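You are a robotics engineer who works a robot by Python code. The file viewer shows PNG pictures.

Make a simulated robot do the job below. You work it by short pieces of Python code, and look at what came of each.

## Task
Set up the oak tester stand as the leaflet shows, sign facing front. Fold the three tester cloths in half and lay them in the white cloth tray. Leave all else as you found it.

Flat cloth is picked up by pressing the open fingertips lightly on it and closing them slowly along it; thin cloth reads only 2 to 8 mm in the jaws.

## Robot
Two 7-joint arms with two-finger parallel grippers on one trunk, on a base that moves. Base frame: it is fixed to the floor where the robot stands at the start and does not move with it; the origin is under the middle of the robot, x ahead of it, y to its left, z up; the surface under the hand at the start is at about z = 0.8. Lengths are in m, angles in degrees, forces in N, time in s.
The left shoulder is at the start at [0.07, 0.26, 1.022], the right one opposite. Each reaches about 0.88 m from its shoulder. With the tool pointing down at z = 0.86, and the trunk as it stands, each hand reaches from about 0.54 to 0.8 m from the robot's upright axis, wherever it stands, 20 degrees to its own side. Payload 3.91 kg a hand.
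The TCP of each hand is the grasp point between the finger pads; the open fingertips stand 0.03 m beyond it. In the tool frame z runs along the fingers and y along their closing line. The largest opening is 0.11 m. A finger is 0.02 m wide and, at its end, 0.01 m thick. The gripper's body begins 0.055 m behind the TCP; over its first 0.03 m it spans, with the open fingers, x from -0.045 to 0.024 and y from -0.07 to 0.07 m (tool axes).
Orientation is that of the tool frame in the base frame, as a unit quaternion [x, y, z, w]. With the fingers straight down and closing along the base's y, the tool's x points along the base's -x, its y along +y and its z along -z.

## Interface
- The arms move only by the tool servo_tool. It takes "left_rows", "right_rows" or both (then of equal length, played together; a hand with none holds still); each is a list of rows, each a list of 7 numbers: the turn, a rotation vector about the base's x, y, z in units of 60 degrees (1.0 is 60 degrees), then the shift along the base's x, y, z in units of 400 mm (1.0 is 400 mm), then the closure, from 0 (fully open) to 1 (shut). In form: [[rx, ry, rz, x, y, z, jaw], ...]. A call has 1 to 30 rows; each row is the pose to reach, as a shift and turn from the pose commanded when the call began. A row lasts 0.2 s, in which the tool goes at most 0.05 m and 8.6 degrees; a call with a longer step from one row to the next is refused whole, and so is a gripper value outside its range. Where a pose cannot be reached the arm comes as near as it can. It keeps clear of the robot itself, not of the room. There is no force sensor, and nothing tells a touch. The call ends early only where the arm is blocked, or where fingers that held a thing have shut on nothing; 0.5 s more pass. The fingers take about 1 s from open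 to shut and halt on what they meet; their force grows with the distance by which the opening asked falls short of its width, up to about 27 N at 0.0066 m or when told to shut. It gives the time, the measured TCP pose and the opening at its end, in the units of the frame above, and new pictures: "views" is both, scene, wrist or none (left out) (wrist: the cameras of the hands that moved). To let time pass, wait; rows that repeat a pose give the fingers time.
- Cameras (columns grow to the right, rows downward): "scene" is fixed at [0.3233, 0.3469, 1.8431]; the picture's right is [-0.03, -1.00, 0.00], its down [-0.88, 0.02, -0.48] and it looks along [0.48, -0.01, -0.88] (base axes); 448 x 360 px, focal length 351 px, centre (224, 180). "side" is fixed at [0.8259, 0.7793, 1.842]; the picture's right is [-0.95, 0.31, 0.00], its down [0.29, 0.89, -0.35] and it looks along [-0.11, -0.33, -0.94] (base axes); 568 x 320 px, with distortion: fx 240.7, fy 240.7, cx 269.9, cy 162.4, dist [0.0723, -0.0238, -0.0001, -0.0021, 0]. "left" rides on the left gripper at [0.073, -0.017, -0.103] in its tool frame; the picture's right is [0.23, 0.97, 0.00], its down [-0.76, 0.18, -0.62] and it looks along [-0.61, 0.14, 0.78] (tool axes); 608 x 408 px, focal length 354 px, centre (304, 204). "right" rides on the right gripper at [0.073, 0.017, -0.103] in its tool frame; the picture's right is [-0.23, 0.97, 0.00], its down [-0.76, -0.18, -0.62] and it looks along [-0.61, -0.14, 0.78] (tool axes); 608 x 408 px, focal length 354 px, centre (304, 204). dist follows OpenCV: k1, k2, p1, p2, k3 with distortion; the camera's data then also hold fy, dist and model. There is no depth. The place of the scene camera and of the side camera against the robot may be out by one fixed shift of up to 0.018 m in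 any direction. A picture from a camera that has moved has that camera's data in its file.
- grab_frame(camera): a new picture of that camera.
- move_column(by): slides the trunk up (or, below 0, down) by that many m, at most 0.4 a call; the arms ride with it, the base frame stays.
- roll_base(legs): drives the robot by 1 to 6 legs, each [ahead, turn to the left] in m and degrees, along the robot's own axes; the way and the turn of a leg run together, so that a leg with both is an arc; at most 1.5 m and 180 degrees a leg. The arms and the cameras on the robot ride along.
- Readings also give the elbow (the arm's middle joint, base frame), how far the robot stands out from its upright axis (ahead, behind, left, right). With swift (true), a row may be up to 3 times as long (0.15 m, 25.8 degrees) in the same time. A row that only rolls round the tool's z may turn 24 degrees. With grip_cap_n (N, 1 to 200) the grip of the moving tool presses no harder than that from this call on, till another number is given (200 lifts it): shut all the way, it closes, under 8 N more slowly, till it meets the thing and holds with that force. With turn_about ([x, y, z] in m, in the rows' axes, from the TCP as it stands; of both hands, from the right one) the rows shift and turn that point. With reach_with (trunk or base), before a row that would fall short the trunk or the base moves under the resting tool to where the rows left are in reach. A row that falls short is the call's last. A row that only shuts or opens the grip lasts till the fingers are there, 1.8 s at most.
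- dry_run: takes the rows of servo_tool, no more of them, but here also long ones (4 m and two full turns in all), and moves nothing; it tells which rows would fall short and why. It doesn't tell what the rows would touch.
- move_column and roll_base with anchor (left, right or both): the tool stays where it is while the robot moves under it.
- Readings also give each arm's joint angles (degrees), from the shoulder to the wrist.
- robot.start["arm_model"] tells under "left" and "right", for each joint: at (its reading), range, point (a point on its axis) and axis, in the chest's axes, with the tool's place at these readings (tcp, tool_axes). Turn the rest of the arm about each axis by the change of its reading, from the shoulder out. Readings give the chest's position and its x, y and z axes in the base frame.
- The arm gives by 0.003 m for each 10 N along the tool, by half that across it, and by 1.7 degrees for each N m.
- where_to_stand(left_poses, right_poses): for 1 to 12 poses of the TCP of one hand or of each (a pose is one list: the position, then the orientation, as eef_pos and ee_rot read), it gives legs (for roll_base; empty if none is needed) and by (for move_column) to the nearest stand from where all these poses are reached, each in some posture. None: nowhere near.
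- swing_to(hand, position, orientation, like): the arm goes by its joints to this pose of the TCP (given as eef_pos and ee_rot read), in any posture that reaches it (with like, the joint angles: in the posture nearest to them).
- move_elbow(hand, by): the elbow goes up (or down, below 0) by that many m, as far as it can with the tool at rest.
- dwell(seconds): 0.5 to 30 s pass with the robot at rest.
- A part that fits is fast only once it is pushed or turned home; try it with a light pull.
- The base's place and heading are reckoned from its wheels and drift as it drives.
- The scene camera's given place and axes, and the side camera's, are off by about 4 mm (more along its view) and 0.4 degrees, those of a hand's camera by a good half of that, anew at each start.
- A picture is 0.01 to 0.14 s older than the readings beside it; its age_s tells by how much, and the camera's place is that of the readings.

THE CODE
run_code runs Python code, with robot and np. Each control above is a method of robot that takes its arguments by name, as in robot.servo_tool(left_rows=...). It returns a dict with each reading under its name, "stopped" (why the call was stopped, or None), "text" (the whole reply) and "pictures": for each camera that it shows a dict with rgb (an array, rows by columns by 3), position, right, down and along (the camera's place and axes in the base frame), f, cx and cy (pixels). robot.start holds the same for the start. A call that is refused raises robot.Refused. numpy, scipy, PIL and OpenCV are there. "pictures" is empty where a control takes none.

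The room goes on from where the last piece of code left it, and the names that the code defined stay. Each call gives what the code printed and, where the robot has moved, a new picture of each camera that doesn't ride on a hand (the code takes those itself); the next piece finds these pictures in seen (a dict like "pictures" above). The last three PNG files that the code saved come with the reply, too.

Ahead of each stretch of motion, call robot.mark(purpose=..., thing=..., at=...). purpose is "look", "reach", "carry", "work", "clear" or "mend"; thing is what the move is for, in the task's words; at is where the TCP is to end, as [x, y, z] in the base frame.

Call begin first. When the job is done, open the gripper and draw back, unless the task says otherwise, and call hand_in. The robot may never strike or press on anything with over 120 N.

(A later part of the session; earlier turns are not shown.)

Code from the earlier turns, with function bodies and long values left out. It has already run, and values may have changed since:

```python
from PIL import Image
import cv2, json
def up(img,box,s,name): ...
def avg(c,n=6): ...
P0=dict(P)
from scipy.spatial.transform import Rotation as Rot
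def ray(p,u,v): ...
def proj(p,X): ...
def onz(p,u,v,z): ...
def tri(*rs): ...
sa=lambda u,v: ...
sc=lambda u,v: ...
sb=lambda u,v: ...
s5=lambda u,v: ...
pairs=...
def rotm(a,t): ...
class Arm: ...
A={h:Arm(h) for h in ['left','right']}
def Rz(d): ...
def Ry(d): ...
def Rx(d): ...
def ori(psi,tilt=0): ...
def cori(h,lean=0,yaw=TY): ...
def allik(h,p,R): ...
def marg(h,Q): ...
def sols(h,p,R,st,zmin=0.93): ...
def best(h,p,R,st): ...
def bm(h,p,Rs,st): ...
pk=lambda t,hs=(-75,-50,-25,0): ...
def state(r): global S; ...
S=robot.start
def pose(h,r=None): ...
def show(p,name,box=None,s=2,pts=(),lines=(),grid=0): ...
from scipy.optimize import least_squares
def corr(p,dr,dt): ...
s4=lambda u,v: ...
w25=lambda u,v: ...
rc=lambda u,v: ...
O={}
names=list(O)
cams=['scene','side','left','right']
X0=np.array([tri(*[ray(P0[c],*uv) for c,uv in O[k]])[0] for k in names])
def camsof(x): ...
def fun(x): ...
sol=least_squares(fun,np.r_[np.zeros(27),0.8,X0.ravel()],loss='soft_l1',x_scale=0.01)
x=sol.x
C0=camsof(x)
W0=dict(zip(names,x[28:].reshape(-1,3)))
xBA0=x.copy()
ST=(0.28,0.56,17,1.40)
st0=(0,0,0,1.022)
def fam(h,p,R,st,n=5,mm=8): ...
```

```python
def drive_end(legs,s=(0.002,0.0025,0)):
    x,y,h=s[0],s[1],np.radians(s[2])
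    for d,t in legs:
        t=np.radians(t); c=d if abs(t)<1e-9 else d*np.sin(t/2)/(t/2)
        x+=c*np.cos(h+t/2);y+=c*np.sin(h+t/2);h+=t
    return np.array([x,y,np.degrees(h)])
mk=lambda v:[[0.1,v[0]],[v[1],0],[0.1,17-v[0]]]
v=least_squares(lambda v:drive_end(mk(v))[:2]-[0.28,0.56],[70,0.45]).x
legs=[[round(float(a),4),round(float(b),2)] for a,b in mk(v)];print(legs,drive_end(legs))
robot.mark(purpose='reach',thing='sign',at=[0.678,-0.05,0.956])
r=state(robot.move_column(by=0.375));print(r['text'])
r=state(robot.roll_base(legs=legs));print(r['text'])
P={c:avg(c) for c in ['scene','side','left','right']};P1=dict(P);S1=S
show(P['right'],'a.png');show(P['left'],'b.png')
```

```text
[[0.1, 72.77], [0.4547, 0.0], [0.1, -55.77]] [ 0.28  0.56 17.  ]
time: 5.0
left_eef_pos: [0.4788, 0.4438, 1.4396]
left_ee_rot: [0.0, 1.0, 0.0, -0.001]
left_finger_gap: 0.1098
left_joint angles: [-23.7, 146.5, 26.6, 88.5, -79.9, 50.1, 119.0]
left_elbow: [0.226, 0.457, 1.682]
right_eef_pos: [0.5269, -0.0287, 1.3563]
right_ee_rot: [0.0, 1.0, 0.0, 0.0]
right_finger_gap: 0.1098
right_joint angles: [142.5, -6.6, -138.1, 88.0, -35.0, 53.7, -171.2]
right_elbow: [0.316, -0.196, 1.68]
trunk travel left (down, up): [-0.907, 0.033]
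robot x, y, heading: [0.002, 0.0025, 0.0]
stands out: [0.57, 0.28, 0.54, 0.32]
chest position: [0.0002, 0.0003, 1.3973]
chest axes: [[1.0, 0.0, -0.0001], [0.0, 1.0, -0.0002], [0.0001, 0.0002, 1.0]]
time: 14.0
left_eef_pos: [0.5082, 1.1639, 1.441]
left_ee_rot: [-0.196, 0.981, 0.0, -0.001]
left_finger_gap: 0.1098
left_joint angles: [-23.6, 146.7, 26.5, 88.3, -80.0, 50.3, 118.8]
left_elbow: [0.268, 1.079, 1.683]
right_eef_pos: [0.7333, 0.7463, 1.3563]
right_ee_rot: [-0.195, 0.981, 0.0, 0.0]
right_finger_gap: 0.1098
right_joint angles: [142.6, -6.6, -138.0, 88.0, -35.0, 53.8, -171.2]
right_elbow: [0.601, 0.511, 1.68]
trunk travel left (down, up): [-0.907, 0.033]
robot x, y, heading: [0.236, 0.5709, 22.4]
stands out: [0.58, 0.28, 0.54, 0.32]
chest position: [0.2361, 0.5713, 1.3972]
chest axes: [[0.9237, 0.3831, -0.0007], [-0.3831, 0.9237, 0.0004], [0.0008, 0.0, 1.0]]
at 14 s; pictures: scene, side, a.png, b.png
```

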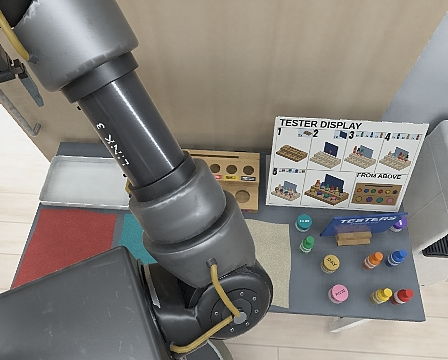

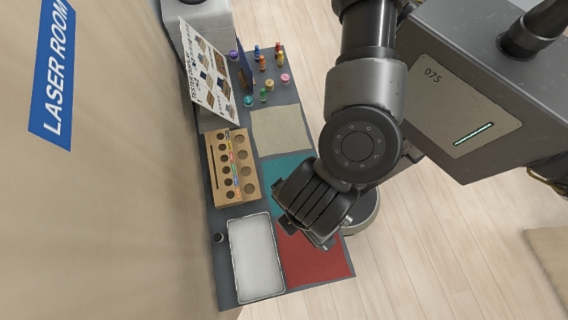

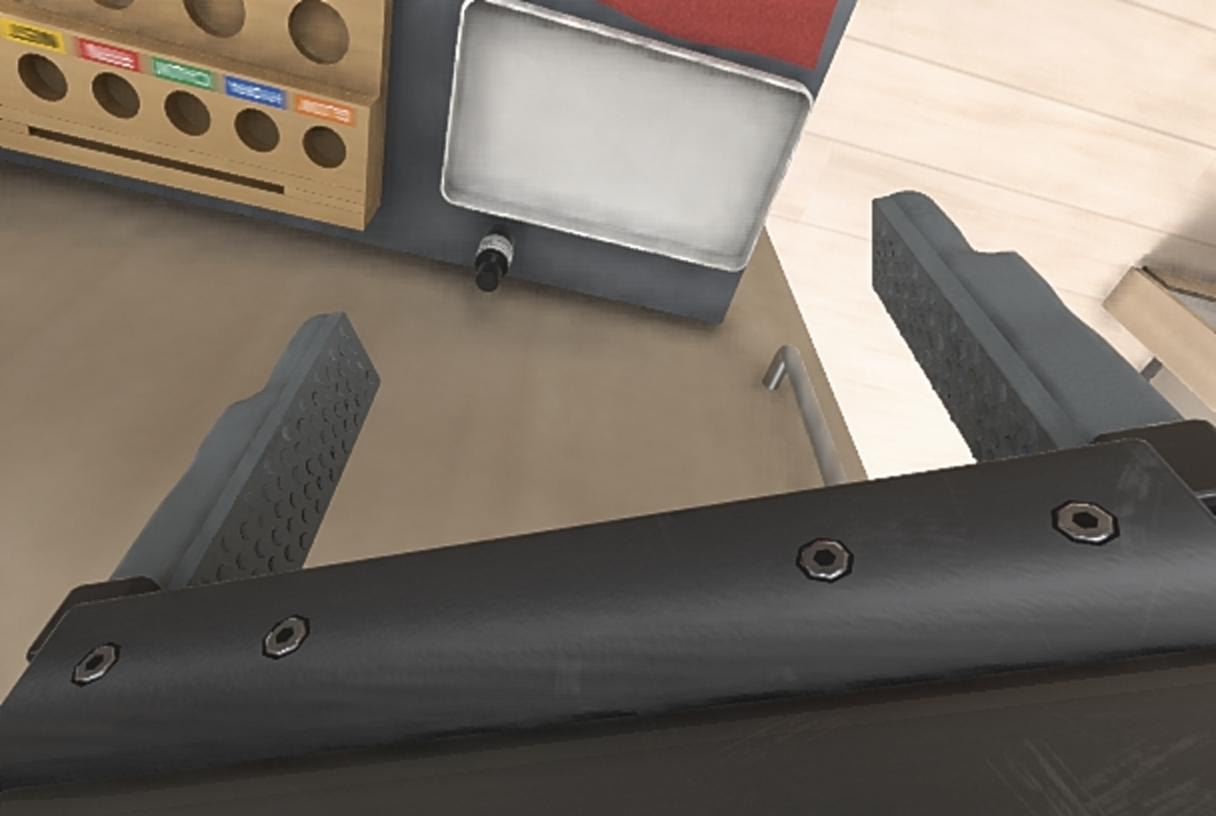

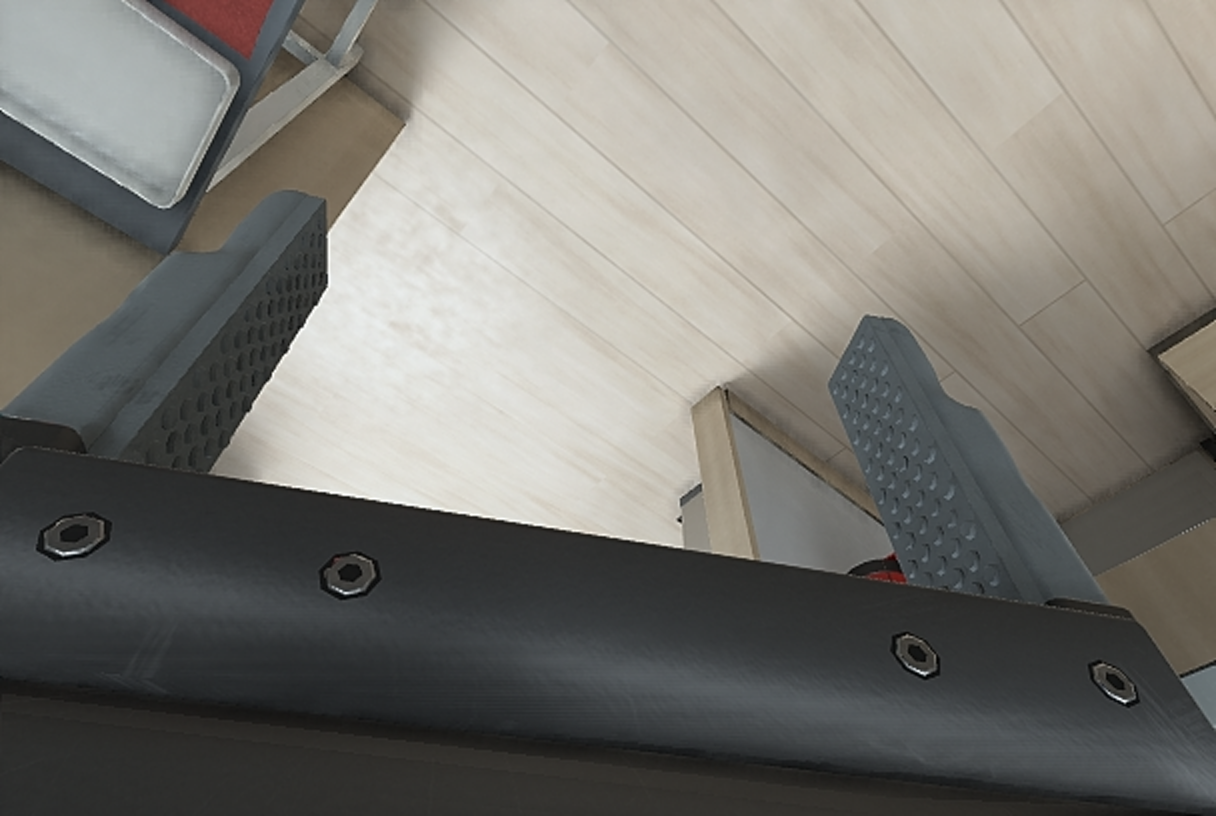

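```python
def edge_pts(p,curve,normal_out,w=3.0,sign=0,chan=None,sig=0.6,minstr=4):
    """curve: Nx3 pts; normal_out Nx3 in-plane dirs. returns subpixel edge pixels (N x2), strength"""
    img=p['rgb'].astype(np.float32)
    if chan is not None: img=(img@np.array(chan,np.float32))[...,None]
    u=proj(p,curve); tan=np.gradient(u,axis=0); n=np.stack([tan[:,1],-tan[:,0]],1); n/=np.linalg.norm(n,axis=1)[:,None]
    o=proj(p,curve+normal_out*1e-3)-u; n*=np.sign((o*n).sum(1))[:,None]
    t=np.arange(-w-1,w+1.01,0.25); xy=u[:,None]+t[None,:,None]*n[:,None]-0.5
    v=cv2.remap(img,xy[...,0].astype(np.float32),xy[...,1].astype(np.float32),cv2.INTER_CUBIC).reshape(len(u),len(t),-1)
    from scipy.ndimage import gaussian_filter1d
    g=gaussian_filter1d(v,sig*4,axis=1,order=1,mode='nearest')*4
    m=np.linalg.norm(g,axis=2)/np.sqrt(g.shape[2])
    if sign: m=m*(np.sign(g.sum(2))==sign)
    i=m[:,4:-4].argmax(1)+4; k=np.arange(len(u))
    a,b,c=m[k,i-1],m[k,i],m[k,i+1]; d=np.clip(0.5*(a-c)/np.minimum(a-2*b+c,-1e-6),-1,1)
    e=u+(t[i]+d*0.25)[:,None]*n
    H,W=img.shape[:2]
    ok=(b>minstr)&(i>4)&(i<len(t)-5)&(e[:,0]>3)&(e[:,0]<W-3)&(e[:,1]>3)&(e[:,1]<H-3)
    return e,ok,n
def circ(c,r,n=48,a0=0,a1=360):
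    a=np.radians(np.linspace(a0,a1,n)); d=np.stack([np.cos(a),np.sin(a),0*a],1); return np.array(c)+r*d,d
def onz_many(p,e,z): return np.array([onz(p,u,v,z) for u,v in e])
def fit_circle(p,c,r,w=3,sign=0,chan=None,it=3,fixr=False,a0=0,a1=360,minstr=4):
    c=np.array(c,float)
    for k in range(it):
        X,d=circ(c,r,60,a0,a1); e,ok,_=edge_pts(p,X,d,w if k<it-1 else min(w,2),sign,chan,minstr=minstr)
        if ok.sum()<8: return None
        Y=onz_many(p,e[ok],c[2])[:,:2]
        f=lambda v:(np.linalg.norm(Y-v[:2],axis=1)-(r if fixr else v[2]))/0.0003
        s=least_squares(f,np.r_[c[:2],r],loss='cauchy',x_scale=0.001); c[:2]=s.x[:2]; r=r if fixr else s.x[2]
    return c,r,int(ok.sum()),float(np.median(np.abs(s.fun))*0.3)
wc=lambda p,h,x=None:corr(p,*( (xBA0 if x is None else x)[(12 if h=='left' else 18):][:6].reshape(2,3)))
pr=wc(P1['right'],'right')
obs={'h0':(324,147),'h1':(257,130),'h2':(187,113),'h3':(115,95),'h4':(42,77),'j0':(318,31),'s0':(284,190),'s1':(28,131),'BL':(363,230),'blackcap':(486,282),'redBL':(815,68)}
Aa=[];Bb=[]
for k,(u,v) in obs.items():
    X=onz(pr,u/2,v/2,0.8615 if k[0] in 'hsB' else W0[k][2])
    if k[0] in 'hj':
        f=fit_circle(pr,X,0.0172 if k[0]=='h' else 0.0235,sign=1); print('  ',f); X=f[0]
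    print(k,X,X-W0[k]);Aa.append(W0[k]);Bb.append(X)
Aa=np.array(Aa);Bb=np.array(Bb)
def pl(v,X): X=np.array(X,float); return (X-[0.28,0.56,0])@Rz(v[2]).T+[0.28+v[0],0.56+v[1],0]
s=least_squares(lambda v:(pl(v,Aa)-Bb)[:,:2].ravel()*1000,[0,0,0],loss='soft_l1');print(s.x,s.fun.reshape(-1,2))
D1=s.x
show(P1['right'],'a.png',(0,0,290,170),5)
show(P1['scene'],'b.png',(285,200,435,325),8)
show(P1['side'],'c.png',(215,30,305,120),12)
```

```text
(array([0.8955, 0.5318, 0.8615]), np.float64(0.017528292186527007), 60, 0.07973810105733546)
h0 [0.8955 0.5318 0.8615] [-0.0118  0.0025 -0.0004]
   (array([0.8904, 0.4781, 0.8615]), np.float64(0.017558112222257876), 60, 0.10955805000367574)
h1 [0.8904 0.4781 0.8615] [-0.0116  0.0022 -0.0011]
   (array([0.8854, 0.4243, 0.8615]), np.float64(0.017534966856837975), 60, 0.09594240152147397)
h2 [0.8854 0.4243 0.8615] [-0.0123  0.0025 -0.0002]
   (array([0.8803, 0.3706, 0.8615]), np.float64(0.017510996417481526), 60, 0.0888910472303158)
h3 [0.8803 0.3706 0.8615] [-0.0124  0.0028  0.0002]
   (array([0.8753, 0.3171, 0.8615]), np.float64(0.017528751829186076), 60, 0.12826303751088675)
h4 [0.8753 0.3171 0.8615] [-0.0124  0.0031 -0.0002]
   (array([0.8148, 0.5252, 0.8319]), np.float64(0.0234774550853307), 49, 0.15293248913873447)
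j0 [0.8148 0.5252 0.8319] [-0.0112  0.0035  0.    ]
s0 [0.9386 0.4937 0.8615] [-0.0118  0.0021 -0.0011]
s1 [0.9208 0.2914 0.8615] [-0.0114  0.0021  0.0004]
BL [0.9654 0.5595 0.8615] [-0.0123  0.0008  0.0001]
blackcap [0.9838 0.6748 0.8907] [-0.0092 -0.0004  0.    ]
redBL [0.7818 0.934  0.8016] [-0.0098  0.0017 -0.    ]
[-0.0113  0.0051 -0.2694] [[ 0.397  -0.2723]
 [-0.0704  0.0148]
 [ 0.3329 -0.2585]
 [ 0.2155 -0.5094]
 [-0.0519 -0.8176]
 [-0.3126 -0.9303]
 [ 0.1771 -0.0756]
 [-1.1967 -0.0245]
 [ 1.0331  1.0898]
 [-1.5714  2.1999]
 [ 0.2505  1.0341]]
at 14 s; pictures: a.png, b.png, c.png
```

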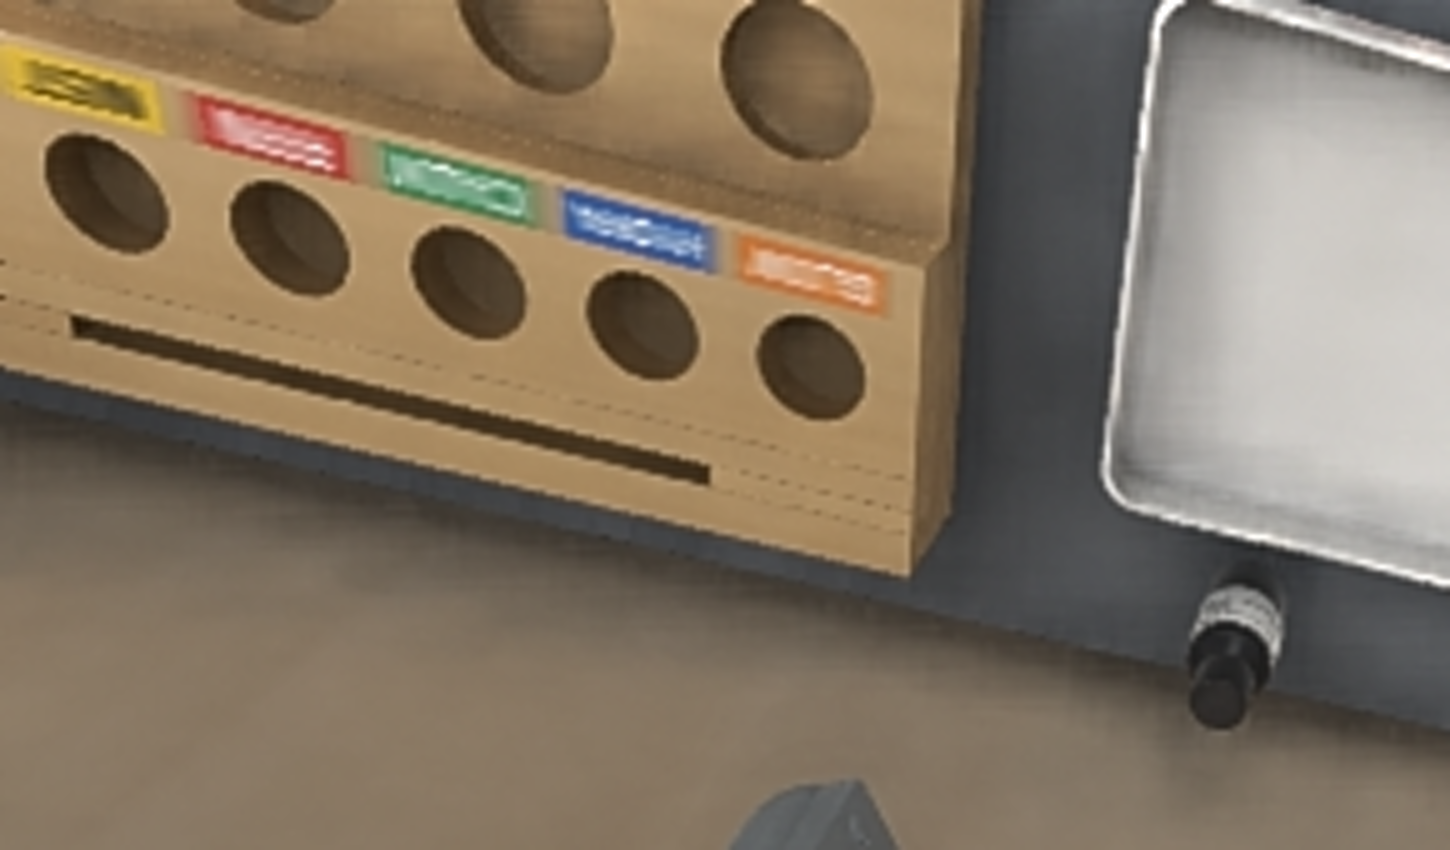

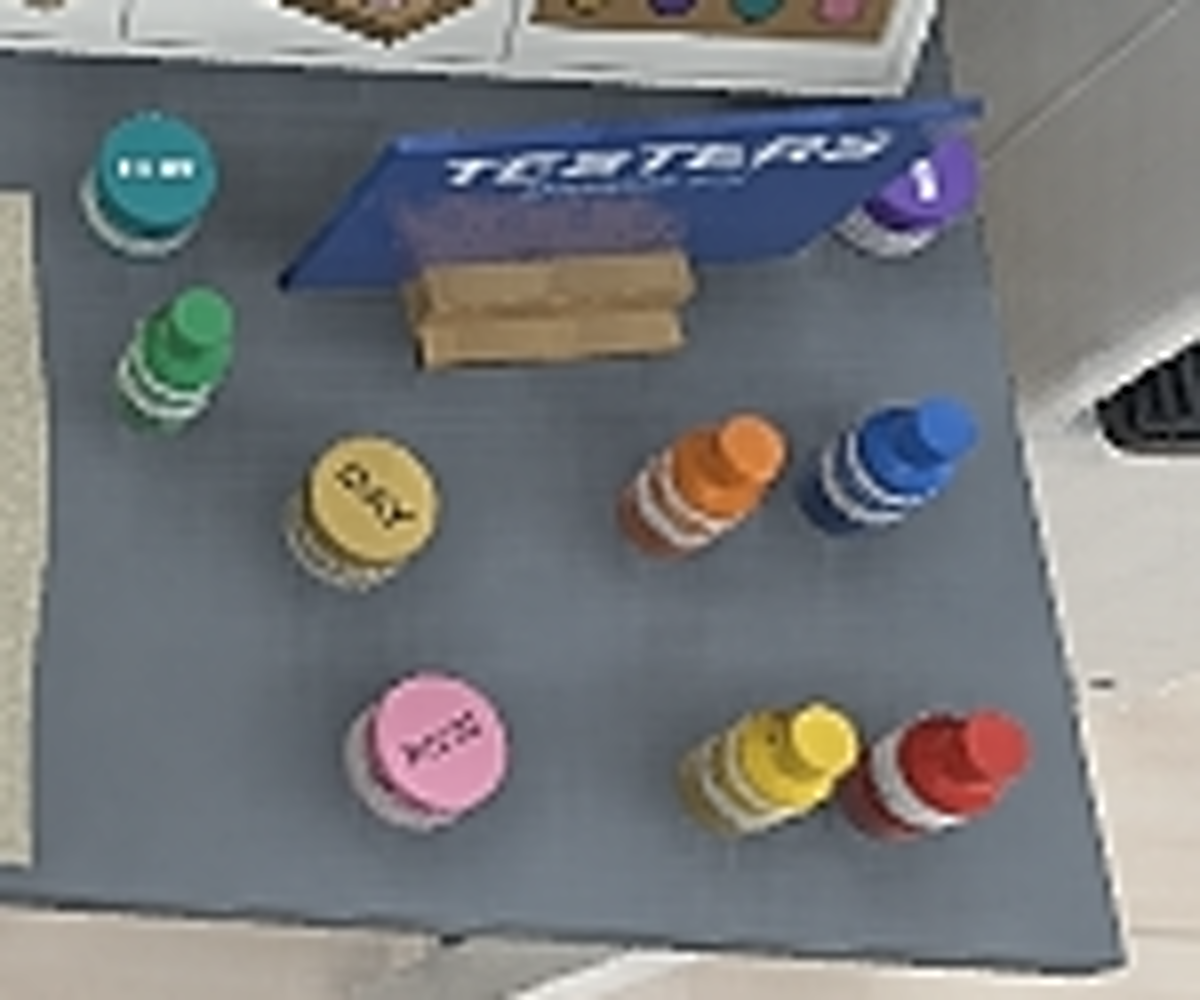

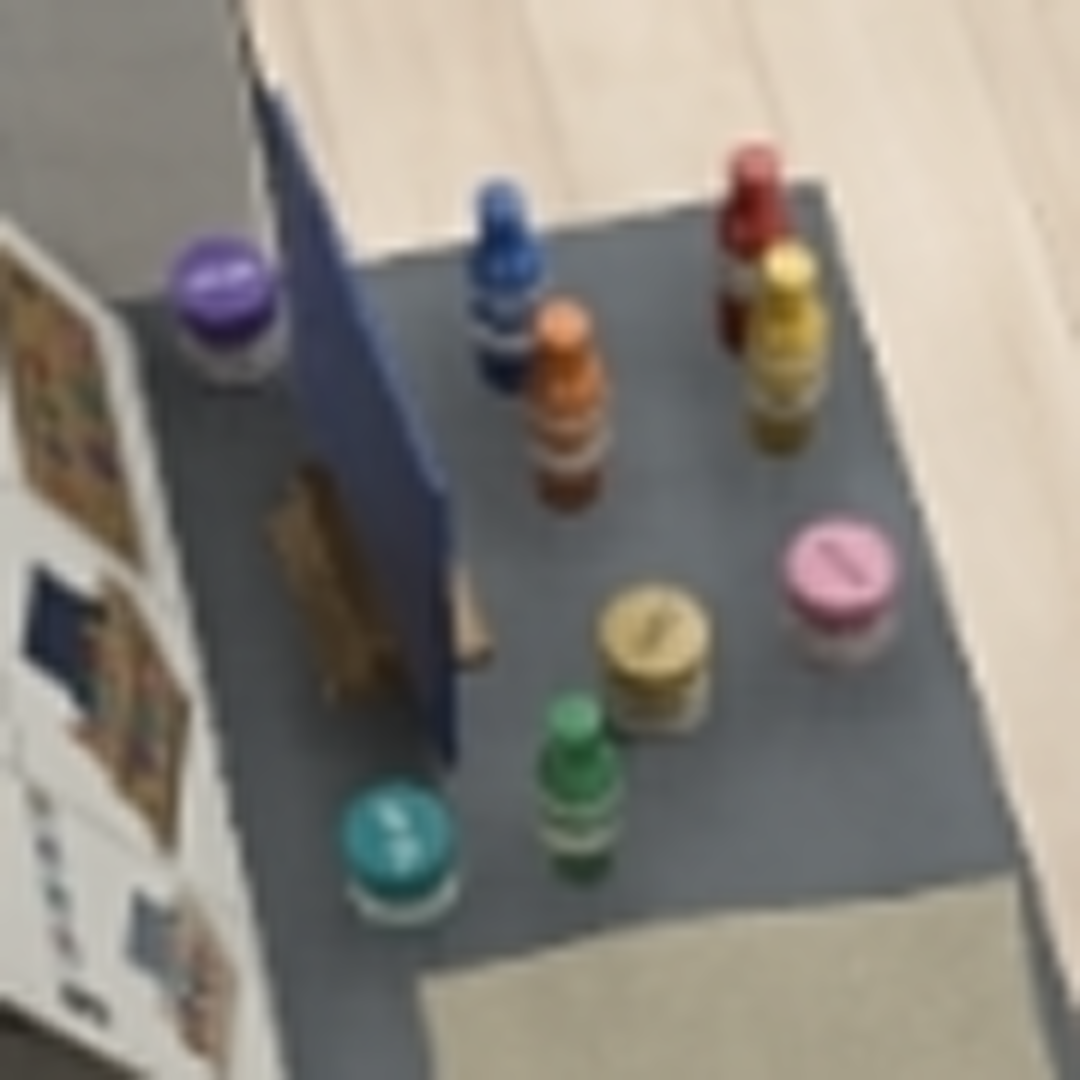

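```python
def xcam(p,D):
    q=dict(p);q['position']=pl(D,p['position'])
    for k in('right','down','along'):q[k]=Rz(D[2])@p[k]
    return q
def fixcam(p,c,D=None):
    q=dict(C0[c]);q['rgb']=p['rgb'];return xcam(q,D1 if D is None else D)
sb8=lambda u,v:(285+u/8,200+v/8); sc12=lambda u,v:(215+u/12,30+v/12)
cs,cd=fixcam(P1['scene'],'scene'),fixcam(P1['side'],'side')
W={k:pl(D1,v) for k,v in W0.items()}
for k,(a,b) in {'green':((204,314),(575,713)),'orange':((752,445),(564,320)),'blue':((946,425),(499,198)),'yellow':((824,734),(790,263)),'red':((996,742),(755,162)),'day':((374,495),(655,630)),'pink':((440,738),(841,560)),'teal':((156,168),(398,826)),'purple':((921,175),(223,274))}.items():
    X,e=tri(ray(cs,*sb8(*a)),ray(cd,*sc12(*b))); z=0.8908 if k in('green','orange','blue','yellow','red') else 0.8418
    W[k]=onz(cs,*sb8(*a),z); print(k,X,e,W[k])
W['black']=np.array([0.9825,0.6765,0.8908])
def stand(r=None):
    r=r or S; c=r['chest position']; return (c[0],c[1],r['robot x, y, heading'][2],c[2])
ST=stand();print(ST)
sg=pl(D1,(0.678,-0.050,0.956));print(sg)
for n,p,R in [('sign',sg,ori(91.8)),('sign up',sg+[0,0,0.09],ori(91.8)),('slot',(0.93,0.3926,0.985),ori(84.7)),('slot up',(0.93,0.3926,1.06),ori(84.7)),('black',W['black']+[0,0,0.005],ori(10,25)),('night',W['purple'],ori(-50,20)),('h0',W['h0']+[0,0,0.07],ori(-5,20)),('red',W['red'],ori(-70,20))]:
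    print(n);fam('right',p,R,ST,5)
def fkw(h,qd,st=None):
    st=st or stand(); Rb=Rz(st[2]); o=np.array([st[0],st[1],st[3]]); x,R,pts,_=A[h].fk(np.radians(qd)); return Rb@x+o,Rb@R,pts@Rb.T+o
Q,E=sols('right',sg+[0,0,0.09],ori(91.8),ST);m=marg('right',Q)
q0=np.array(S['right_joint angles'])
for tgt in ([3,97,-62,91,-31,6,15],[60,100,-110,90,-45,0,10]):
    q1=Q[np.argmin(np.abs(Q-tgt).sum(1))];print(q1.round())
    for s_ in np.linspace(0,1,9):
        x,R,pts=fkw('right',q0+(q1-q0)*s_);print('  ',x.round(2),R[:,2].round(2),pts[3].round(2))
for k,(a,b) in {'lfTL':((105,60),(152,698)),'lfTR':((872,96),(62,117)),'lfBL':((55,497),(488,880)),'lfBR':((717,535),(387,398))}.items(): W[k]=tri(ray(cs,*s5(*a)),ray(cd,*sb(*b)))[0];print(k,W[k])
```

```text
green [0.6217 0.107  0.8943] [0.0001, 0.0001] [0.6228 0.1062 0.8908]
orange [ 0.5689 -0.0732  0.8948] [0.0004, 0.0004] [ 0.5697 -0.0747  0.8908]
blue [ 0.5747 -0.1433  0.8916] [0.0007, 0.0007] [ 0.5744 -0.1431  0.8908]
yellow [ 0.4725 -0.0726  0.8953] [0.0001, 0.0001] [ 0.4734 -0.0748  0.8908]
red [ 0.4685 -0.129   0.8927] [0.0002, 0.0002] [ 0.469  -0.1302  0.8908]
day [0.5686 0.044  0.8465] [0.0001, 0.0001] [0.5698 0.0426 0.8418]
pink [0.4845 0.0363 0.8477] [0.0007, 0.0007] [0.4851 0.035  0.8418]
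teal [0.6955 0.1036 0.848 ] [0.0008, 0.0008] [0.6972 0.1028 0.8418]
purple [ 0.6867 -0.189   0.8399] [0.002, 0.002] [ 0.6845 -0.1861  0.8418]
(0.2361, 0.5713, 22.4, 1.3972)
[ 0.6638 -0.0467  0.956 ]
sign
     [ 100.  104. -137.   82.  -53.    2.    0.] 10 [ 0.48 -0.01  1.36]
     [ -9. 100. -63.  86. -18.  13.  21.] 47 [0.56 0.02 1.43]
     [ 73.  48. 123.  78.  68.  -7.  72.] 16 [0.71 0.16 1.31]
     [ 94.  58. 134.  84.  43.   7.  57.] 13 [0.7  0.12 1.39]
     [115.  68. 138.  86.  18.  13.  42.] 9 [0.65 0.07 1.43]
sign up
     [  87.  110. -108.   89.  -70.    1.    0.] 14 [ 0.44 -0.02  1.39]
     [ 14. 110. -75.  95. -29.  15.  18.] 37 [0.52 0.01 1.5 ]
     [-52. 123. -63.  95.  30.  15.  45.] 14 [0.67 0.11 1.5 ]
     [160.  65. 115.  96.  -3.  18.  30.] 10 [0.59 0.05 1.52]
     [134.  59. 117.  95.  23.  16.  42.] 30 [0.65 0.1  1.51]
slot
     [  94.   37. -139.   73.  -46.   15.   69.] 8 [0.77 0.29 1.4 ]
     [  87.   40. -120.   70.  -59.    8.   60.] 25 [0.77 0.27 1.37]
     [ 73.  43. -89.  64. -76.  -7.  48.] 8 [0.75 0.25 1.31]
     [ 86.  -4. 117.  69.  63.   6. 141.] 19 [0.75 0.5  1.35]
     [ 94.   1. 136.  73.  46.  16. 129.] 11 [0.76 0.48 1.4 ]
slot up
     [ 104.   39. -137.   80.  -54.   17.   69.] 10 [0.76 0.27 1.45]
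     [  97.   43. -122.   77.  -64.   11.   63.] 20 [0.76 0.25 1.42]
     [ 89.  -8. 105.  74.  75.   3. 141.] 9 [0.74 0.52 1.38]
     [ 96.  -6. 118.  77.  64.  11. 135.] 17 [0.75 0.51 1.42]
     [103.  -1. 134.  81.  48.  19. 126.] 13 [0.75 0.49 1.46]
black
     [  70.   -5. -138.   21.  -36.    9.  153.] 9 [0.7  0.54 1.25]
     [ 55.   3. -48.  27. -30. -46.  75.] 25 [0.7  0.48 1.2 ]
     [ 46.  -1. -23.  35.  -4. -57.  36.] 22 [0.66 0.49 1.16]
     [ 46. -10.  -3.  31.  22. -52.   0.] 13 [0.64 0.53 1.16]
     [ 66. -15.  99.  18.  38.   8. -87.] 8 [0.69 0.55 1.24]
night
     [  5.  74. -90.  41.   1.  14. 162.] 10 [0.55 0.03 1.26]
     [-18.  62.  -0.  30. -37.  -0.  99.] 28 [0.5  0.04 1.22]
     [-10.  44.  68.  32. -34. -45.  33.] 30 [0.48 0.08 1.15]
     [  9.  38.  94.  40.   8. -58. -30.] 38 [0.54 0.14 1.12]
     [ 26.  52. 136.  27.  41. -28. -96.] 11 [0.59 0.1  1.19]
h0
     [ 70.  31. -99.  79. -62. -32. 162.] 10 [0.76 0.33 1.28]
     [ 23.   6. -18.  83.  40. -88.   3.] 27 [0.57 0.4  1.06]
     [ 21.   8. -14.  85.  12. -89.  27.] 26 [0.57 0.38 1.06]
     [ 22.   9.  -7.  85. -21. -89.  54.] 26 [0.58 0.37 1.06]
     [ 25.  10.  -5.  81. -49. -88.  78.] 27 [0.6  0.37 1.07]
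red
     [-58.  29.  58.  84. -50. -34. 108.] 8 [0.24 0.07 1.21]
     [-17.  16. 107.  81. -62. -72.  51.] 22 [0.35 0.19 1.06]
     [  9.  22. 111.  84.  50. -78. -72.] 34 [0.5  0.21 1.06]
     [ -2.  15. 114.  87. -24. -82.   3.] 33 [0.42 0.23 1.04]
     [  29.   43.  138.   81.   64.  -53. -123.] 9 [0.6  0.14 1.16]
[  5. 111. -72.  95. -22.  16.  21.]
   [0.73 0.75 1.36] [-0. -0. -1.] [0.6  0.51 1.68]
   [0.74 0.74 1.28] [-0.31  0.2  -0.93] [0.71 0.45 1.6 ]
   [0.76 0.71 1.2 ] [-0.49  0.41 -0.77] [0.77 0.38 1.49]
   [0.77 0.65 1.12] [-0.5   0.61 -0.62] [0.77 0.29 1.39]
   [0.78 0.55 1.03] [-0.38  0.73 -0.56] [0.73 0.19 1.32]
   [0.76 0.41 0.96] [-0.21  0.74 -0.63] [0.66 0.1  1.3 ]
   [0.72 0.25 0.93] [-0.07  0.61 -0.79] [0.59 0.04 1.33]
   [0.68 0.08 0.96] [-0.01  0.34 -0.94] [0.54 0.01 1.41]
   [ 0.66 -0.05  1.05] [-0.  0. -1.] [0.54 0.02 1.51]
[ 61. 108. -96.  92. -56.   8.   6.]
   [0.73 0.75 1.36] [-0. -0. -1.] [0.6  0.51 1.68]
   [0.78 0.72 1.32] [-0.15  0.18 -0.97] [0.68 0.44 1.64]
   [0.82 0.67 1.27] [-0.23  0.34 -0.91] [0.74 0.37 1.57]
   [0.86 0.6  1.21] [-0.23  0.47 -0.85] [0.76 0.28 1.5 ]
   [0.88 0.5  1.14] [-0.17  0.54 -0.83] [0.74 0.2  1.44]
   [0.87 0.38 1.08] [-0.08  0.53 -0.85] [0.7  0.12 1.39]
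   [0.83 0.24 1.03] [-0.01  0.43 -0.9 ] [0.63 0.05 1.37]
   [0.76 0.09 1.01] [ 0.03  0.25 -0.97] [0.55 0.01 1.39]
   [ 0.66 -0.05  1.05] [-0.  0. -1.] [ 0.47 -0.01  1.44]
lfTL [0.9213 0.1943 1.064 ]
lfTR [ 0.8843 -0.226   1.0591]
lfBL [0.7717 0.2092 0.8096]
lfBR [ 0.732  -0.2098  0.8069]
at 14 s; pictures: none, as the robot has not moved
```

```python
def quat(R): return [float(v) for v in Rot.from_matrix(R).as_quat()]
pm=np.array([0.75,0.24,1.13]);Rm=ori(90)
fam('right',pm,Rm,ST,8)
Q,E=sols('right',pm,Rm,ST)
q1=Q[np.argmin(np.abs(Q-[100,75,-125,105,-55,0,40]).sum(1))];print(q1.round())
for s_ in np.linspace(0,1,9):
    x,R,pts=fkw('right',q0+(q1-q0)*s_);print('  ',x.round(2),R[:,2].round(2),pts[3].round(2))
print(onz(pr,0,82,0.8),onz(pr,180,122,0.8),onz(pr,361,162,0.8))
```

```text
[-33. 137. -17. 125. -23.   6.  69.] 10 [0.66 0.18 1.61]
     [-29. 117.   3. 124. -54.   4.  66.] 20 [0.63 0.09 1.53]
     [106.   2. 108. 124.  66.   3.  78.] 18 [0.76 0.46 1.49]
     [125.  13. 130. 125.  33.   6.  75.] 17 [0.73 0.38 1.59]
[-29. 117.   3. 124. -54.   4.  66.]
   [0.73 0.75 1.36] [-0. -0. -1.] [0.6  0.51 1.68]
   [0.69 0.76 1.28] [-0.41  0.2  -0.89] [0.72 0.45 1.58]
   [0.68 0.74 1.23] [-0.62  0.44 -0.65] [0.78 0.37 1.45]
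   [0.7  0.68 1.19] [-0.59  0.67 -0.45] [0.76 0.27 1.34]
   [0.74 0.58 1.13] [-0.4   0.81 -0.42] [0.7  0.16 1.27]
   [0.75 0.45 1.09] [-0.19  0.8  -0.57] [0.63 0.07 1.29]
   [0.74 0.33 1.08] [-0.05  0.61 -0.79] [0.58 0.02 1.36]
   [0.74 0.25 1.1 ] [-0.01  0.3  -0.95] [0.58 0.03 1.46]
   [0.75 0.24 1.13] [-0.  0. -1.] [0.63 0.09 1.53]
[0.9839 0.2097 0.8   ] [1.0125 0.5378 0.8   ] [1.0455 0.9222 0.8   ]
at 14 s; pictures: none, as the robot has not moved
```

```python
for pm in ([0.78,0.25,1.10],[0.80,0.28,1.10],[0.82,0.28,1.12],[0.78,0.18,1.08],[0.74,0.1,1.06],[0.84,0.33,1.08]):
    print(pm);Q,E=sols('right',pm,ori(88),ST);m=marg('right',Q);ok=(Q[:,2]<60)&(m>3)
    o=np.argsort(Q[ok][:,0])
    for i in o[np.unique(np.linspace(0,len(o)-1,6).astype(int))]: print('    ',Q[ok][i].round(),round(m[ok][i]),E[ok][i].round(2))
```

```text
[0.78, 0.25, 1.1]
     [-63. 105.  48. 116. -73.  -0.  63.] 3 [0.65 0.07 1.44]
     [-44. 116.  15. 117. -54.   3.  66.] 22 [0.66 0.1  1.5 ]
     [-42. 137. -12. 118. -21.   7.  72.] 10 [0.69 0.19 1.58]
     [-41. 127.  -1. 118. -37.   5.  69.] 20 [0.67 0.14 1.55]
     [ 117.   75. -132.  116.  -73.   -0.   63.] 11 [0.65 0.07 1.44]
[0.8, 0.28, 1.1]
     [-51. 120.  24. 114. -54.   5.  69.] 15 [0.68 0.13 1.5 ]
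     [-46. 129.   8. 115. -40.   7.  72.] 18 [0.69 0.16 1.54]
     [-46. 137.  -3. 116. -26.   8.  75.] 10 [0.7  0.2  1.57]
     [ 114.   69. -130.  113.  -70.    1.   66.] 14 [0.67 0.1  1.44]
[0.82, 0.28, 1.12]
     [-53. 118.  32. 110. -62.   7.  66.] 13 [0.68 0.12 1.49]
     [-46. 126.  16. 111. -48.  10.  69.] 20 [0.69 0.15 1.53]
     [-44. 133.   5. 112. -36.  12.  72.] 14 [0.69 0.18 1.56]
     [-44. 140.  -5. 112. -25.  13.  75.] 7 [0.7  0.22 1.58]
     [ 111.   69. -121.  109.  -77.    3.   63.] 7 [0.68 0.1  1.44]
[0.78, 0.18, 1.08]
     [-58.  97.  43. 108. -74.  -1.  48.] 8 [0.61 0.04 1.41]
     [-46. 139. -28. 112.  -3.   9.  66.] 8 [0.7  0.2  1.57]
     [-42. 133. -22. 112. -14.   9.  63.] 14 [0.68 0.17 1.56]
     [-37. 105.  10. 110. -60.   2.  51.] 24 [0.62 0.05 1.46]
     [-36. 120. -10. 111. -36.   7.  57.] 27 [0.65 0.1  1.53]
     [ 122.   83. -137.  108.  -74.   -1.   48.] 10 [0.61 0.04 1.41]
[0.74, 0.1, 1.06]
     [-58. 142. -49. 109.  26.   8.  63.] 5 [0.73 0.22 1.53]
     [-47. 134. -41. 109.   7.   9.  57.] 13 [0.69 0.17 1.55]
     [-36. 125. -35. 109. -12.   9.  51.] 22 [0.65 0.11 1.55]
     [-23. 115. -31. 109. -31.   7.  45.] 32 [0.61 0.06 1.52]
     [ -3. 104. -33. 107. -52.   3.  39.] 32 [0.57 0.03 1.47]
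     [  89.   96. -104.  105.  -75.   -4.   33.] 9 [0.54 0.   1.39]
[0.84, 0.33, 1.08]
     [-62. 128.  31. 106. -51.   7.  72.] 4 [0.72 0.18 1.49]
     [-58. 134.  20. 106. -41.   9.  75.] 8 [0.73 0.2  1.51]
     [-56. 139.  11. 107. -32.  11.  78.] 8 [0.73 0.23 1.53]
     [  99.   61. -115.  103.  -73.    0.   66.] 11 [0.71 0.15 1.42]
     [ 110.   57. -134.  104.  -61.    4.   69.] 13 [0.72 0.16 1.46]
at 14 s; pictures: none, as the robot has not moved
```

```python
pm=np.array([0.80,0.27,1.11]);Rm=Ry(-8)@ori(88)
Q,E=sols('right',pm,Rm,ST);q1=Q[np.argmin(np.abs(Q-[105,69,-125,108,-62,1,62]).sum(1))];print(q1.round())
path=[fkw('right',q0+(q1-q0)*s_) for s_ in np.linspace(0,1,9)]
for x,R,pts in path: print('  ',x.round(2),R[:,2].round(2),pts[3].round(2))
assert max(x[0] for x,_,_ in path)<0.91 and min(x[2] for x,_,_ in path)>1.07
r=state(robot.swing_to(hand='right',position=pm.tolist(),orientation=quat(Rm),like=q1.tolist()));print(r['text'])
VIEWS=[(P1['right'],S1)]
def look(h='right',n=4):
    p=avg(h,n); p['S']=S; return p
V2=look();show(V2,'a.png')
```

```text
[ 92.  76. -97. 119. -81.  -9.  66.]
   [0.73 0.75 1.36] [-0. -0. -1.] [0.6  0.51 1.68]
   [0.76 0.72 1.33] [-0.06  0.09 -0.99] [0.66 0.46 1.66]
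   [0.78 0.68 1.3 ] [-0.08  0.17 -0.98] [0.7  0.41 1.62]
   [0.8  0.63 1.26] [-0.08  0.22 -0.97] [0.73 0.35 1.58]
   [0.82 0.58 1.23] [-0.06  0.25 -0.97] [0.75 0.29 1.53]
   [0.83 0.52 1.19] [-0.02  0.25 -0.97] [0.75 0.23 1.49]
   [0.83 0.44 1.16] [ 0.03  0.21 -0.98] [0.73 0.17 1.45]
   [0.82 0.36 1.13] [ 0.09  0.13 -0.99] [0.69 0.12 1.42]
   [0.8  0.27 1.11] [ 0.14  0.   -0.99] [0.65 0.07 1.4 ]
time: 19.0
left_eef_pos: [0.5074, 1.164, 1.4412]
left_ee_rot: [-0.196, 0.981, 0.0, -0.001]
left_finger_gap: 0.1098
left_joint angles: [-23.6, 146.7, 26.5, 88.4, -80.0, 50.3, 118.9]
left_elbow: [0.268, 1.079, 1.683]
right_eef_pos: [0.8004, 0.2701, 1.11]
right_ee_rot: [-0.692, 0.718, -0.048, 0.05]
right_finger_gap: 0.1098
right_joint angles: [101.0, 76.1, -108.9, 118.5, -78.1, -8.7, 66.2]
right_elbow: [0.648, 0.071, 1.411]
trunk travel left (down, up): [-0.907, 0.033]
robot x, y, heading: [0.236, 0.5708, 22.4]
stands out: [0.53, 0.28, 0.54, 0.69]
chest position: [0.2353, 0.5713, 1.3977]
chest axes: [[0.9237, 0.3831, -0.0002], [-0.3831, 0.9237, 0.0001], [0.0002, 0.0, 1.0]]
at 19 s; pictures: scene, side, a.png
```

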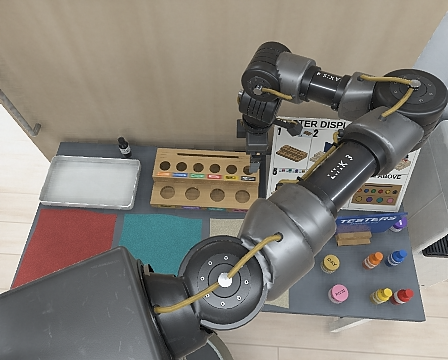

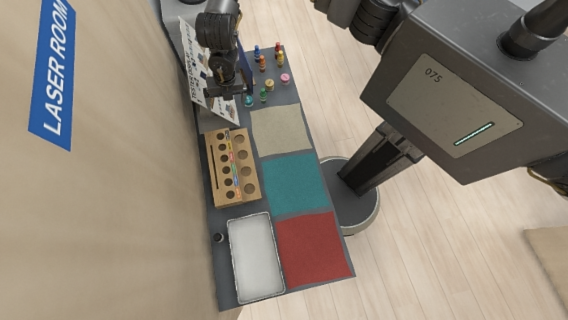

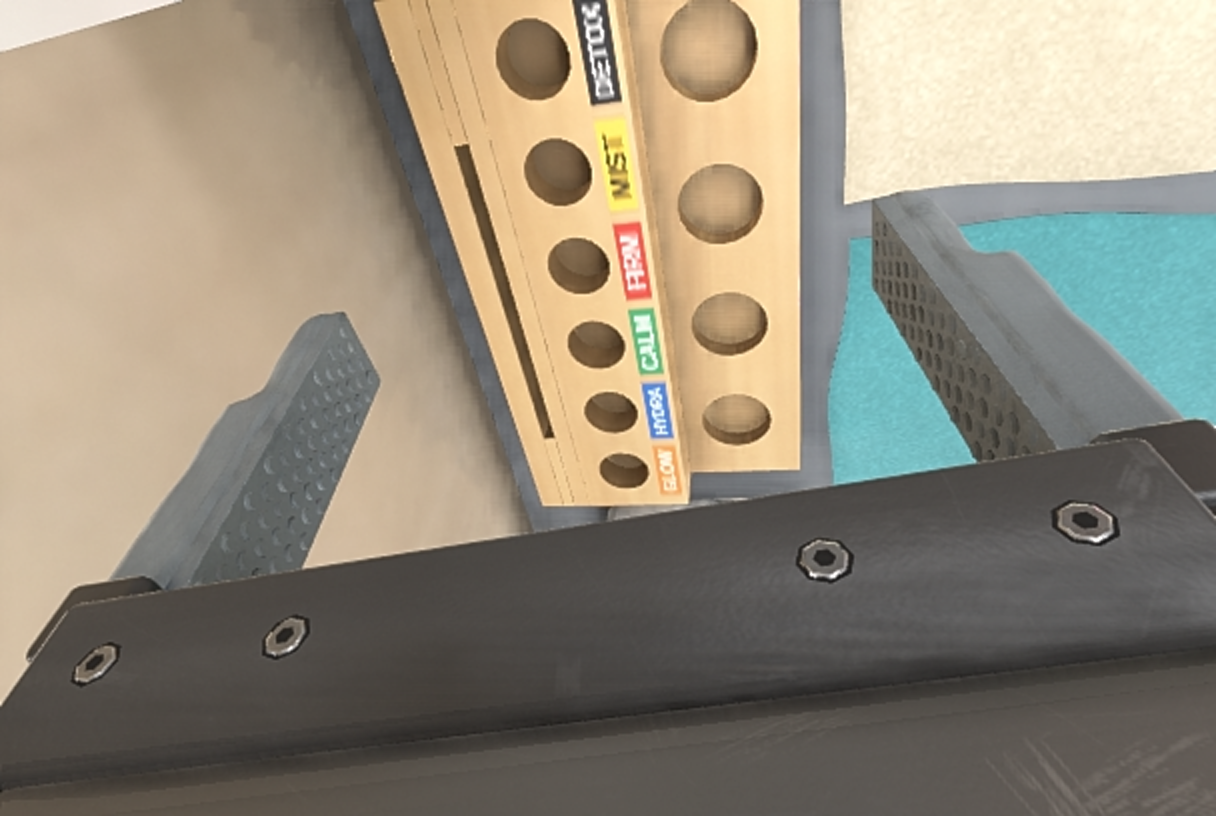

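```python
V1=dict(P1['right']);V1['S']=S1
camx={'right':xBA0[18:24].copy(),'left':xBA0[12:18].copy()}
def cam(p,h='right'): return corr(p,camx[h][:3],camx[h][3:])
# stand model: cx,cy,yaw(rad),ztop,zlow,pitch,r,uj,pj,rj,us,hl,hw,vs
SM=np.array([0.8829,0.3975,np.radians(-5.4),0.8615,0.831,0.054,0.0175,-0.079,0.08,0.0235,0.047,0.102,0.004,0.0])
def L2W(m,u,v,z):
    c,s=np.cos(m[2]),np.sin(m[2]);u,v=np.broadcast_arrays(np.array(u,float),np.array(v,float));return np.stack([m[0]+c*u-s*v,m[1]+s*u+c*v,z+0*u],-1)
def hole(k,m=None):
    m=SM if m is None else m;i=int(k[1])
    return L2W(m,0,(2.5-i)*m[5],m[3]) if k[0]=='h' else L2W(m,m[7],(1.5-i)*m[8],m[4])
def feats(m):
    F={}
    for i in range(6): F['h%d'%i]=circ(hole('h%d'%i,m),m[6],40)
    for i in range(4): F['j%d'%i]=circ(hole('j%d'%i,m),m[9],40)
    eu=np.array([np.cos(m[2]),np.sin(m[2]),0]);ev=np.array([-eu[1],eu[0],0]);t=np.linspace(-0.95,0.95,40);t2=np.linspace(-0.5,0.5,6)
    for s_ in(-1,1):
        F['sl%d'%s_]=(L2W(m,m[10]+s_*m[12],m[13]+t*m[11],m[3]),np.tile(s_*eu,(40,1)))
        F['se%d'%s_]=(L2W(m,m[10]+t2*m[12],m[13]+s_*m[11],m[3]),np.tile(s_*ev,(6,1)))
    return F
def fit_stand(views,use=None,verbose=True):
    """views: list of (pic, feature names or None, weight)"""
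    global SM
    n=len(views); x=np.r_[SM,camx['right'],np.zeros(6*n)]
    def cams_(x): return [corr(corr(v[0],x[14:17],x[17:20]),x[20+6*i:23+6*i],x[23+6*i:26+6*i]) for i,v in enumerate(views)]
    for w in (5,3,2):
        F=feats(x[:14]);ob=[]
        for i,c in enumerate(cams_(x)):
            for k,(X,d) in F.items():
                if views[i][1] is not None and k not in views[i][1]: continue
                e,ok,nn=edge_pts(c,X,d,w,1)
                if ok.sum()>2: ob.append((i,k,e,ok,nn))
        def f(x):
            F=feats(x[:14]);C=cams_(x);r=[((proj(C[i],F[k][0])-e)*nn).sum(1)[ok]/0.5 for i,k,e,ok,nn in ob]
            return np.concatenate(r)
        def prior(x):
            return np.r_[x[14:17]/np.radians(0.2),x[17:20]/0.0015,(x[20:].reshape(-1,6)/np.r_[[np.radians(0.06)]*3,[0.0004]*3]).ravel(),(x[3]-0.8615)/0.003,(x[5]-0.054)/0.0002]
        def g(x):
            r=f(x); return np.r_[np.sign(r)*np.sqrt(np.log1p(r*r)),prior(x)]
        s=least_squares(g,x,x_scale=0.001);x=s.x
    SM=x[:14].copy();camx['right']=x[14:20].copy()
    if verbose:
        print('SM',SM,'yaw',np.degrees(SM[2]));print('cam',np.degrees(x[14:17]),x[17:20]*1000);print((x[20:].reshape(-1,6)*np.r_[[57.3]*3,[1000]*3]).round(2));print('med px',np.median(np.abs(f(x)))*0.5)
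    return cams_(x)
SV=[(V1,None),(V2,None)]
Cs=fit_stand(SV)
show(Cs[1],'a.png',(200,0,420,260),4,lines=[v[0] for v in feats(SM).values()])
```

```text
SM [ 0.8821  0.3989 -0.0921  0.8623  0.8303  0.0539  0.0176 -0.0788  0.0798  0.0236  0.0468  0.101   0.004  -0.0001] yaw -5.276291349019548
cam [ 0.0651  0.1032 -0.1457] [0.762  0.5005 0.4764]
[[-0.03 -0.07  0.07 -0.03  0.15 -0.11]
 [ 0.04  0.08 -0.08  0.08 -0.12  0.14]]
med px 0.08306582055302378
at 19 s; pictures: a.png
```

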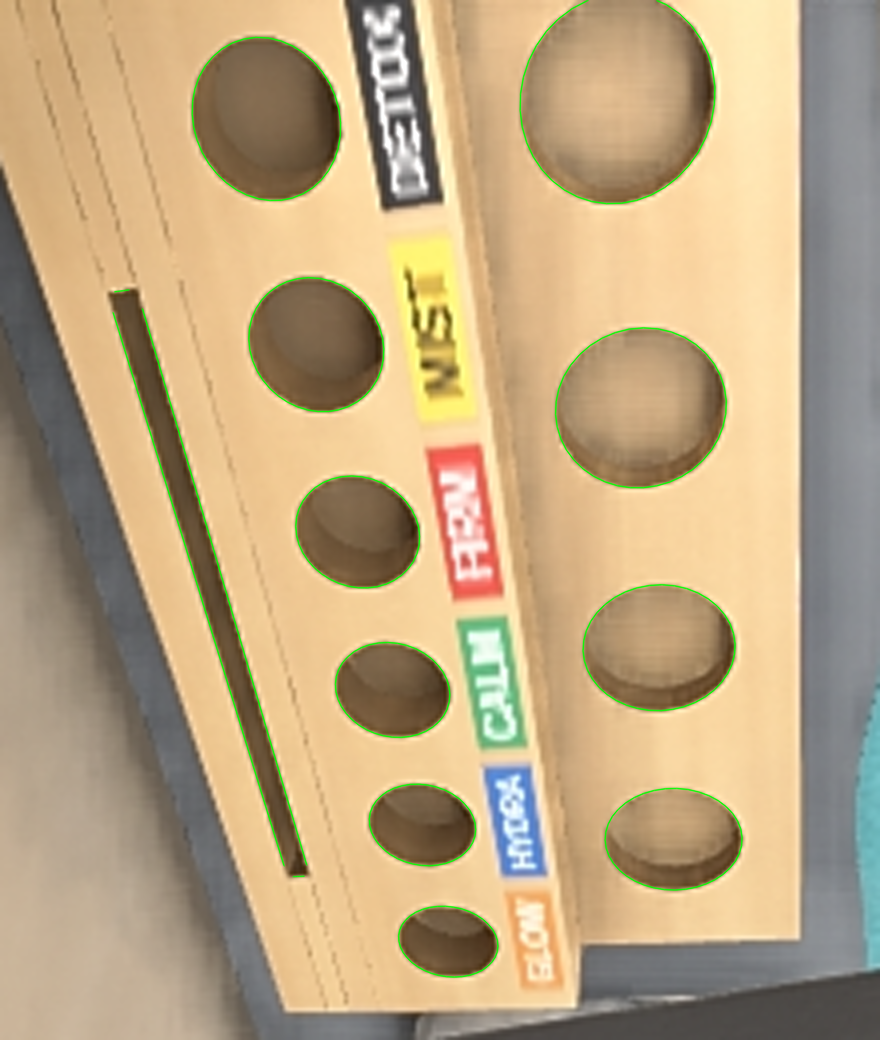

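```python
from scipy.spatial.transform import Slerp
CMD={'right':[pm.copy(),Rm.copy(),0.11],'left':[*pose('left'),0.11]}
def dense(start,wps,blend=0.04):
    """wps: (p,R,gap[,speed m/row]) ; returns dense list with rounded corners"""
    Pn=[np.array(start[0],float)]+[np.array(w[0],float) for w in wps]; Rs=[start[1]];gs=[start[2]];vs=[]
    for w in wps:
        Rs.append(Rs[-1] if w[1] is None else w[1]); gs.append(gs[-1] if w[2] is None else w[2]); vs.append(w[3] if len(w)>3 else 0.042)
    n=len(wps);N=60
    t=np.linspace(0,n,n*N+1); seg=np.minimum(t.astype(int),n-1); f=t-seg
    Pn=np.array(Pn);p=Pn[seg]+(Pn[seg+1]-Pn[seg])*f[:,None]; Ls=np.linalg.norm(np.diff(Pn,axis=0),axis=1)
    for k in range(1,n):
        if min(Ls[k-1],Ls[k])<1e-4: continue
        b=min(blend,0.5*Ls[k-1],0.5*Ls[k]); fa,fb=b/Ls[k-1],b/Ls[k]
        a_=Pn[k]+(Pn[k-1]-Pn[k])*fa;c_=Pn[k]+(Pn[k+1]-Pn[k])*fb
        for i in np.nonzero((t>k-fa)&(t<k+fb))[0]:
            s=0.5+0.5*((t[i]-k)/fa if t[i]<k else (t[i]-k)/fb); p[i]=(1-s)**2*a_+2*s*(1-s)*Pn[k]+s*s*c_
    Rr=Slerp(np.arange(n+1),Rot.from_matrix(np.array(Rs)))(t); g=np.interp(t,np.arange(n+1),gs)
    dp=np.linalg.norm(np.diff(p,axis=0),axis=1); da=np.degrees((Rr[1:]*Rr[:-1].inv()).magnitude())
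    v=np.array(vs)[seg[:-1]]
    dt=np.maximum.reduce([dp/v,da/(7.5*np.minimum(1,v/0.02)),np.abs(np.diff(g))/0.025])+1e-9
    return t,p,Rr,g,dt
def timing(dt):
    T=np.r_[0,np.cumsum(dt)]; L=T[-1]; ra=min(1.5,L/2)
    n=max(1,int(np.ceil(L+ra))); tt=np.arange(1,n+1)/n*(L+ra)
    s=np.where(tt<ra,tt**2/(2*ra),np.where(tt>L,L-(L+ra-tt)**2/(2*ra),tt-ra/2))
    return T,np.clip(s,0,L)
def plan(**W_):
    blend=W_.pop('blend',0.04)
    Dn={h:dense(CMD[h],w,blend) for h,w in W_.items()}
    dt=np.maximum.reduce([d[4] for d in Dn.values()]); T,s=timing(dt); out={}
    for h,(t,p,Rr,g,_) in Dn.items():
        ts=np.clip(np.interp(s,T,t),0,t[-1]); Rm_=Slerp(t,Rr)(ts).as_matrix()
        out[h]=[(np.array([np.interp(x,t,p[:,i]) for i in range(3)]),Rm_[k],float(np.interp(x,t,g))) for k,x in enumerate(ts)]
    return out
def torows(h,ps):
    p0,R0_,_=CMD[h];rows=[];prev=np.zeros(3)
    for p,R,g in ps:
        rv=Rot.from_matrix(R@R0_.T).as_rotvec(); a=np.linalg.norm(rv)
        if a>1e-6:
            alt=rv*(1-2*np.pi/a)
            if np.linalg.norm(alt-prev)<np.linalg.norm(rv-prev): rv=alt
        prev=rv
        rows.append([float(v) for v in np.r_[np.degrees(rv)/60,(p-p0)/0.4,np.clip(1-g/0.11,0,1)]])
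    return rows
def dry(pl_):
    n=len(next(iter(pl_.values())));idx=np.unique(np.linspace(0,n-1,min(n,30)).round().astype(int))
    r=robot.dry_run(**{h+'_rows':torows(h,[ps[i] for i in idx]) for h,ps in pl_.items()});return r
def brief(hs=('right',)):
    for h in hs:
        p,R=pose(h);print(f"t={S['time']} {h} p={p} err={(p-CMD[h][0])*1000} mm, {np.degrees(Rot.from_matrix(R@CMD[h][1].T).as_rotvec()).round(2)} deg gap={S[h+'_finger_gap']} q={S[h+'_joint angles']} el={S[h+'_elbow']} chest={S['chest position']} stopped={S['stopped']}")
def run(pl_,**kw):
    n=len(next(iter(pl_.values())));k=int(np.ceil(n/30));cuts=np.linspace(0,n,k+1).round().astype(int)
    for a,b in zip(cuts[:-1],cuts[1:]):
        r=state(robot.servo_tool(**{h+'_rows':torows(h,ps[a:b]) for h,ps in pl_.items()},**kw))
        for h,ps in pl_.items(): CMD[h]=list(ps[b-1])
        if r['stopped']:
            print('STOPPED',r['text']); brief(tuple(pl_))
            for h in pl_: CMD[h][0],CMD[h][1]=pose(h)
            raise RuntimeError('stopped')
    brief(tuple(pl_));return r
def go(h,*wps,blend=0.04,**kw): return run(plan(**{h:list(wps)},blend=blend),**kw)
for k,zs in (('h2',np.arange(0.828,0.85,0.001)),('h1',np.arange(0.828,0.85,0.001)),('j1',np.arange(0.81,0.826,0.001))):
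    sc_=[]
    for z in zs:
        c=hole(k);c[2]=z;X,d=circ(c,SM[6] if k[0]=='h' else SM[9],20,55,95);e,ok,nn=edge_pts(Cs[1],X,d,1.5,minstr=1)
        sc_.append(np.mean(np.where(ok,np.abs(((e-proj(Cs[1],X))*nn).sum(1)),1.5)))
    print(k,zs[np.argmin(sc_)],min(sc_))
Rsg=ori(91.8)
p_=plan(right=[((0.73,0.10,1.07),Ry(-4)@ori(90),0.07),(sg+[0,0,0.065],Rsg,0.045)],blend=0.08)
print(len(p_['right']),dry(p_)['text'])
```

```text
h2 0.834 0.49628096513541636
h1 0.841 0.10231509626832283
j1 0.8170000000000001 0.10779527579758667
10 every row is in reach
at 19 s; pictures: scene, side
```

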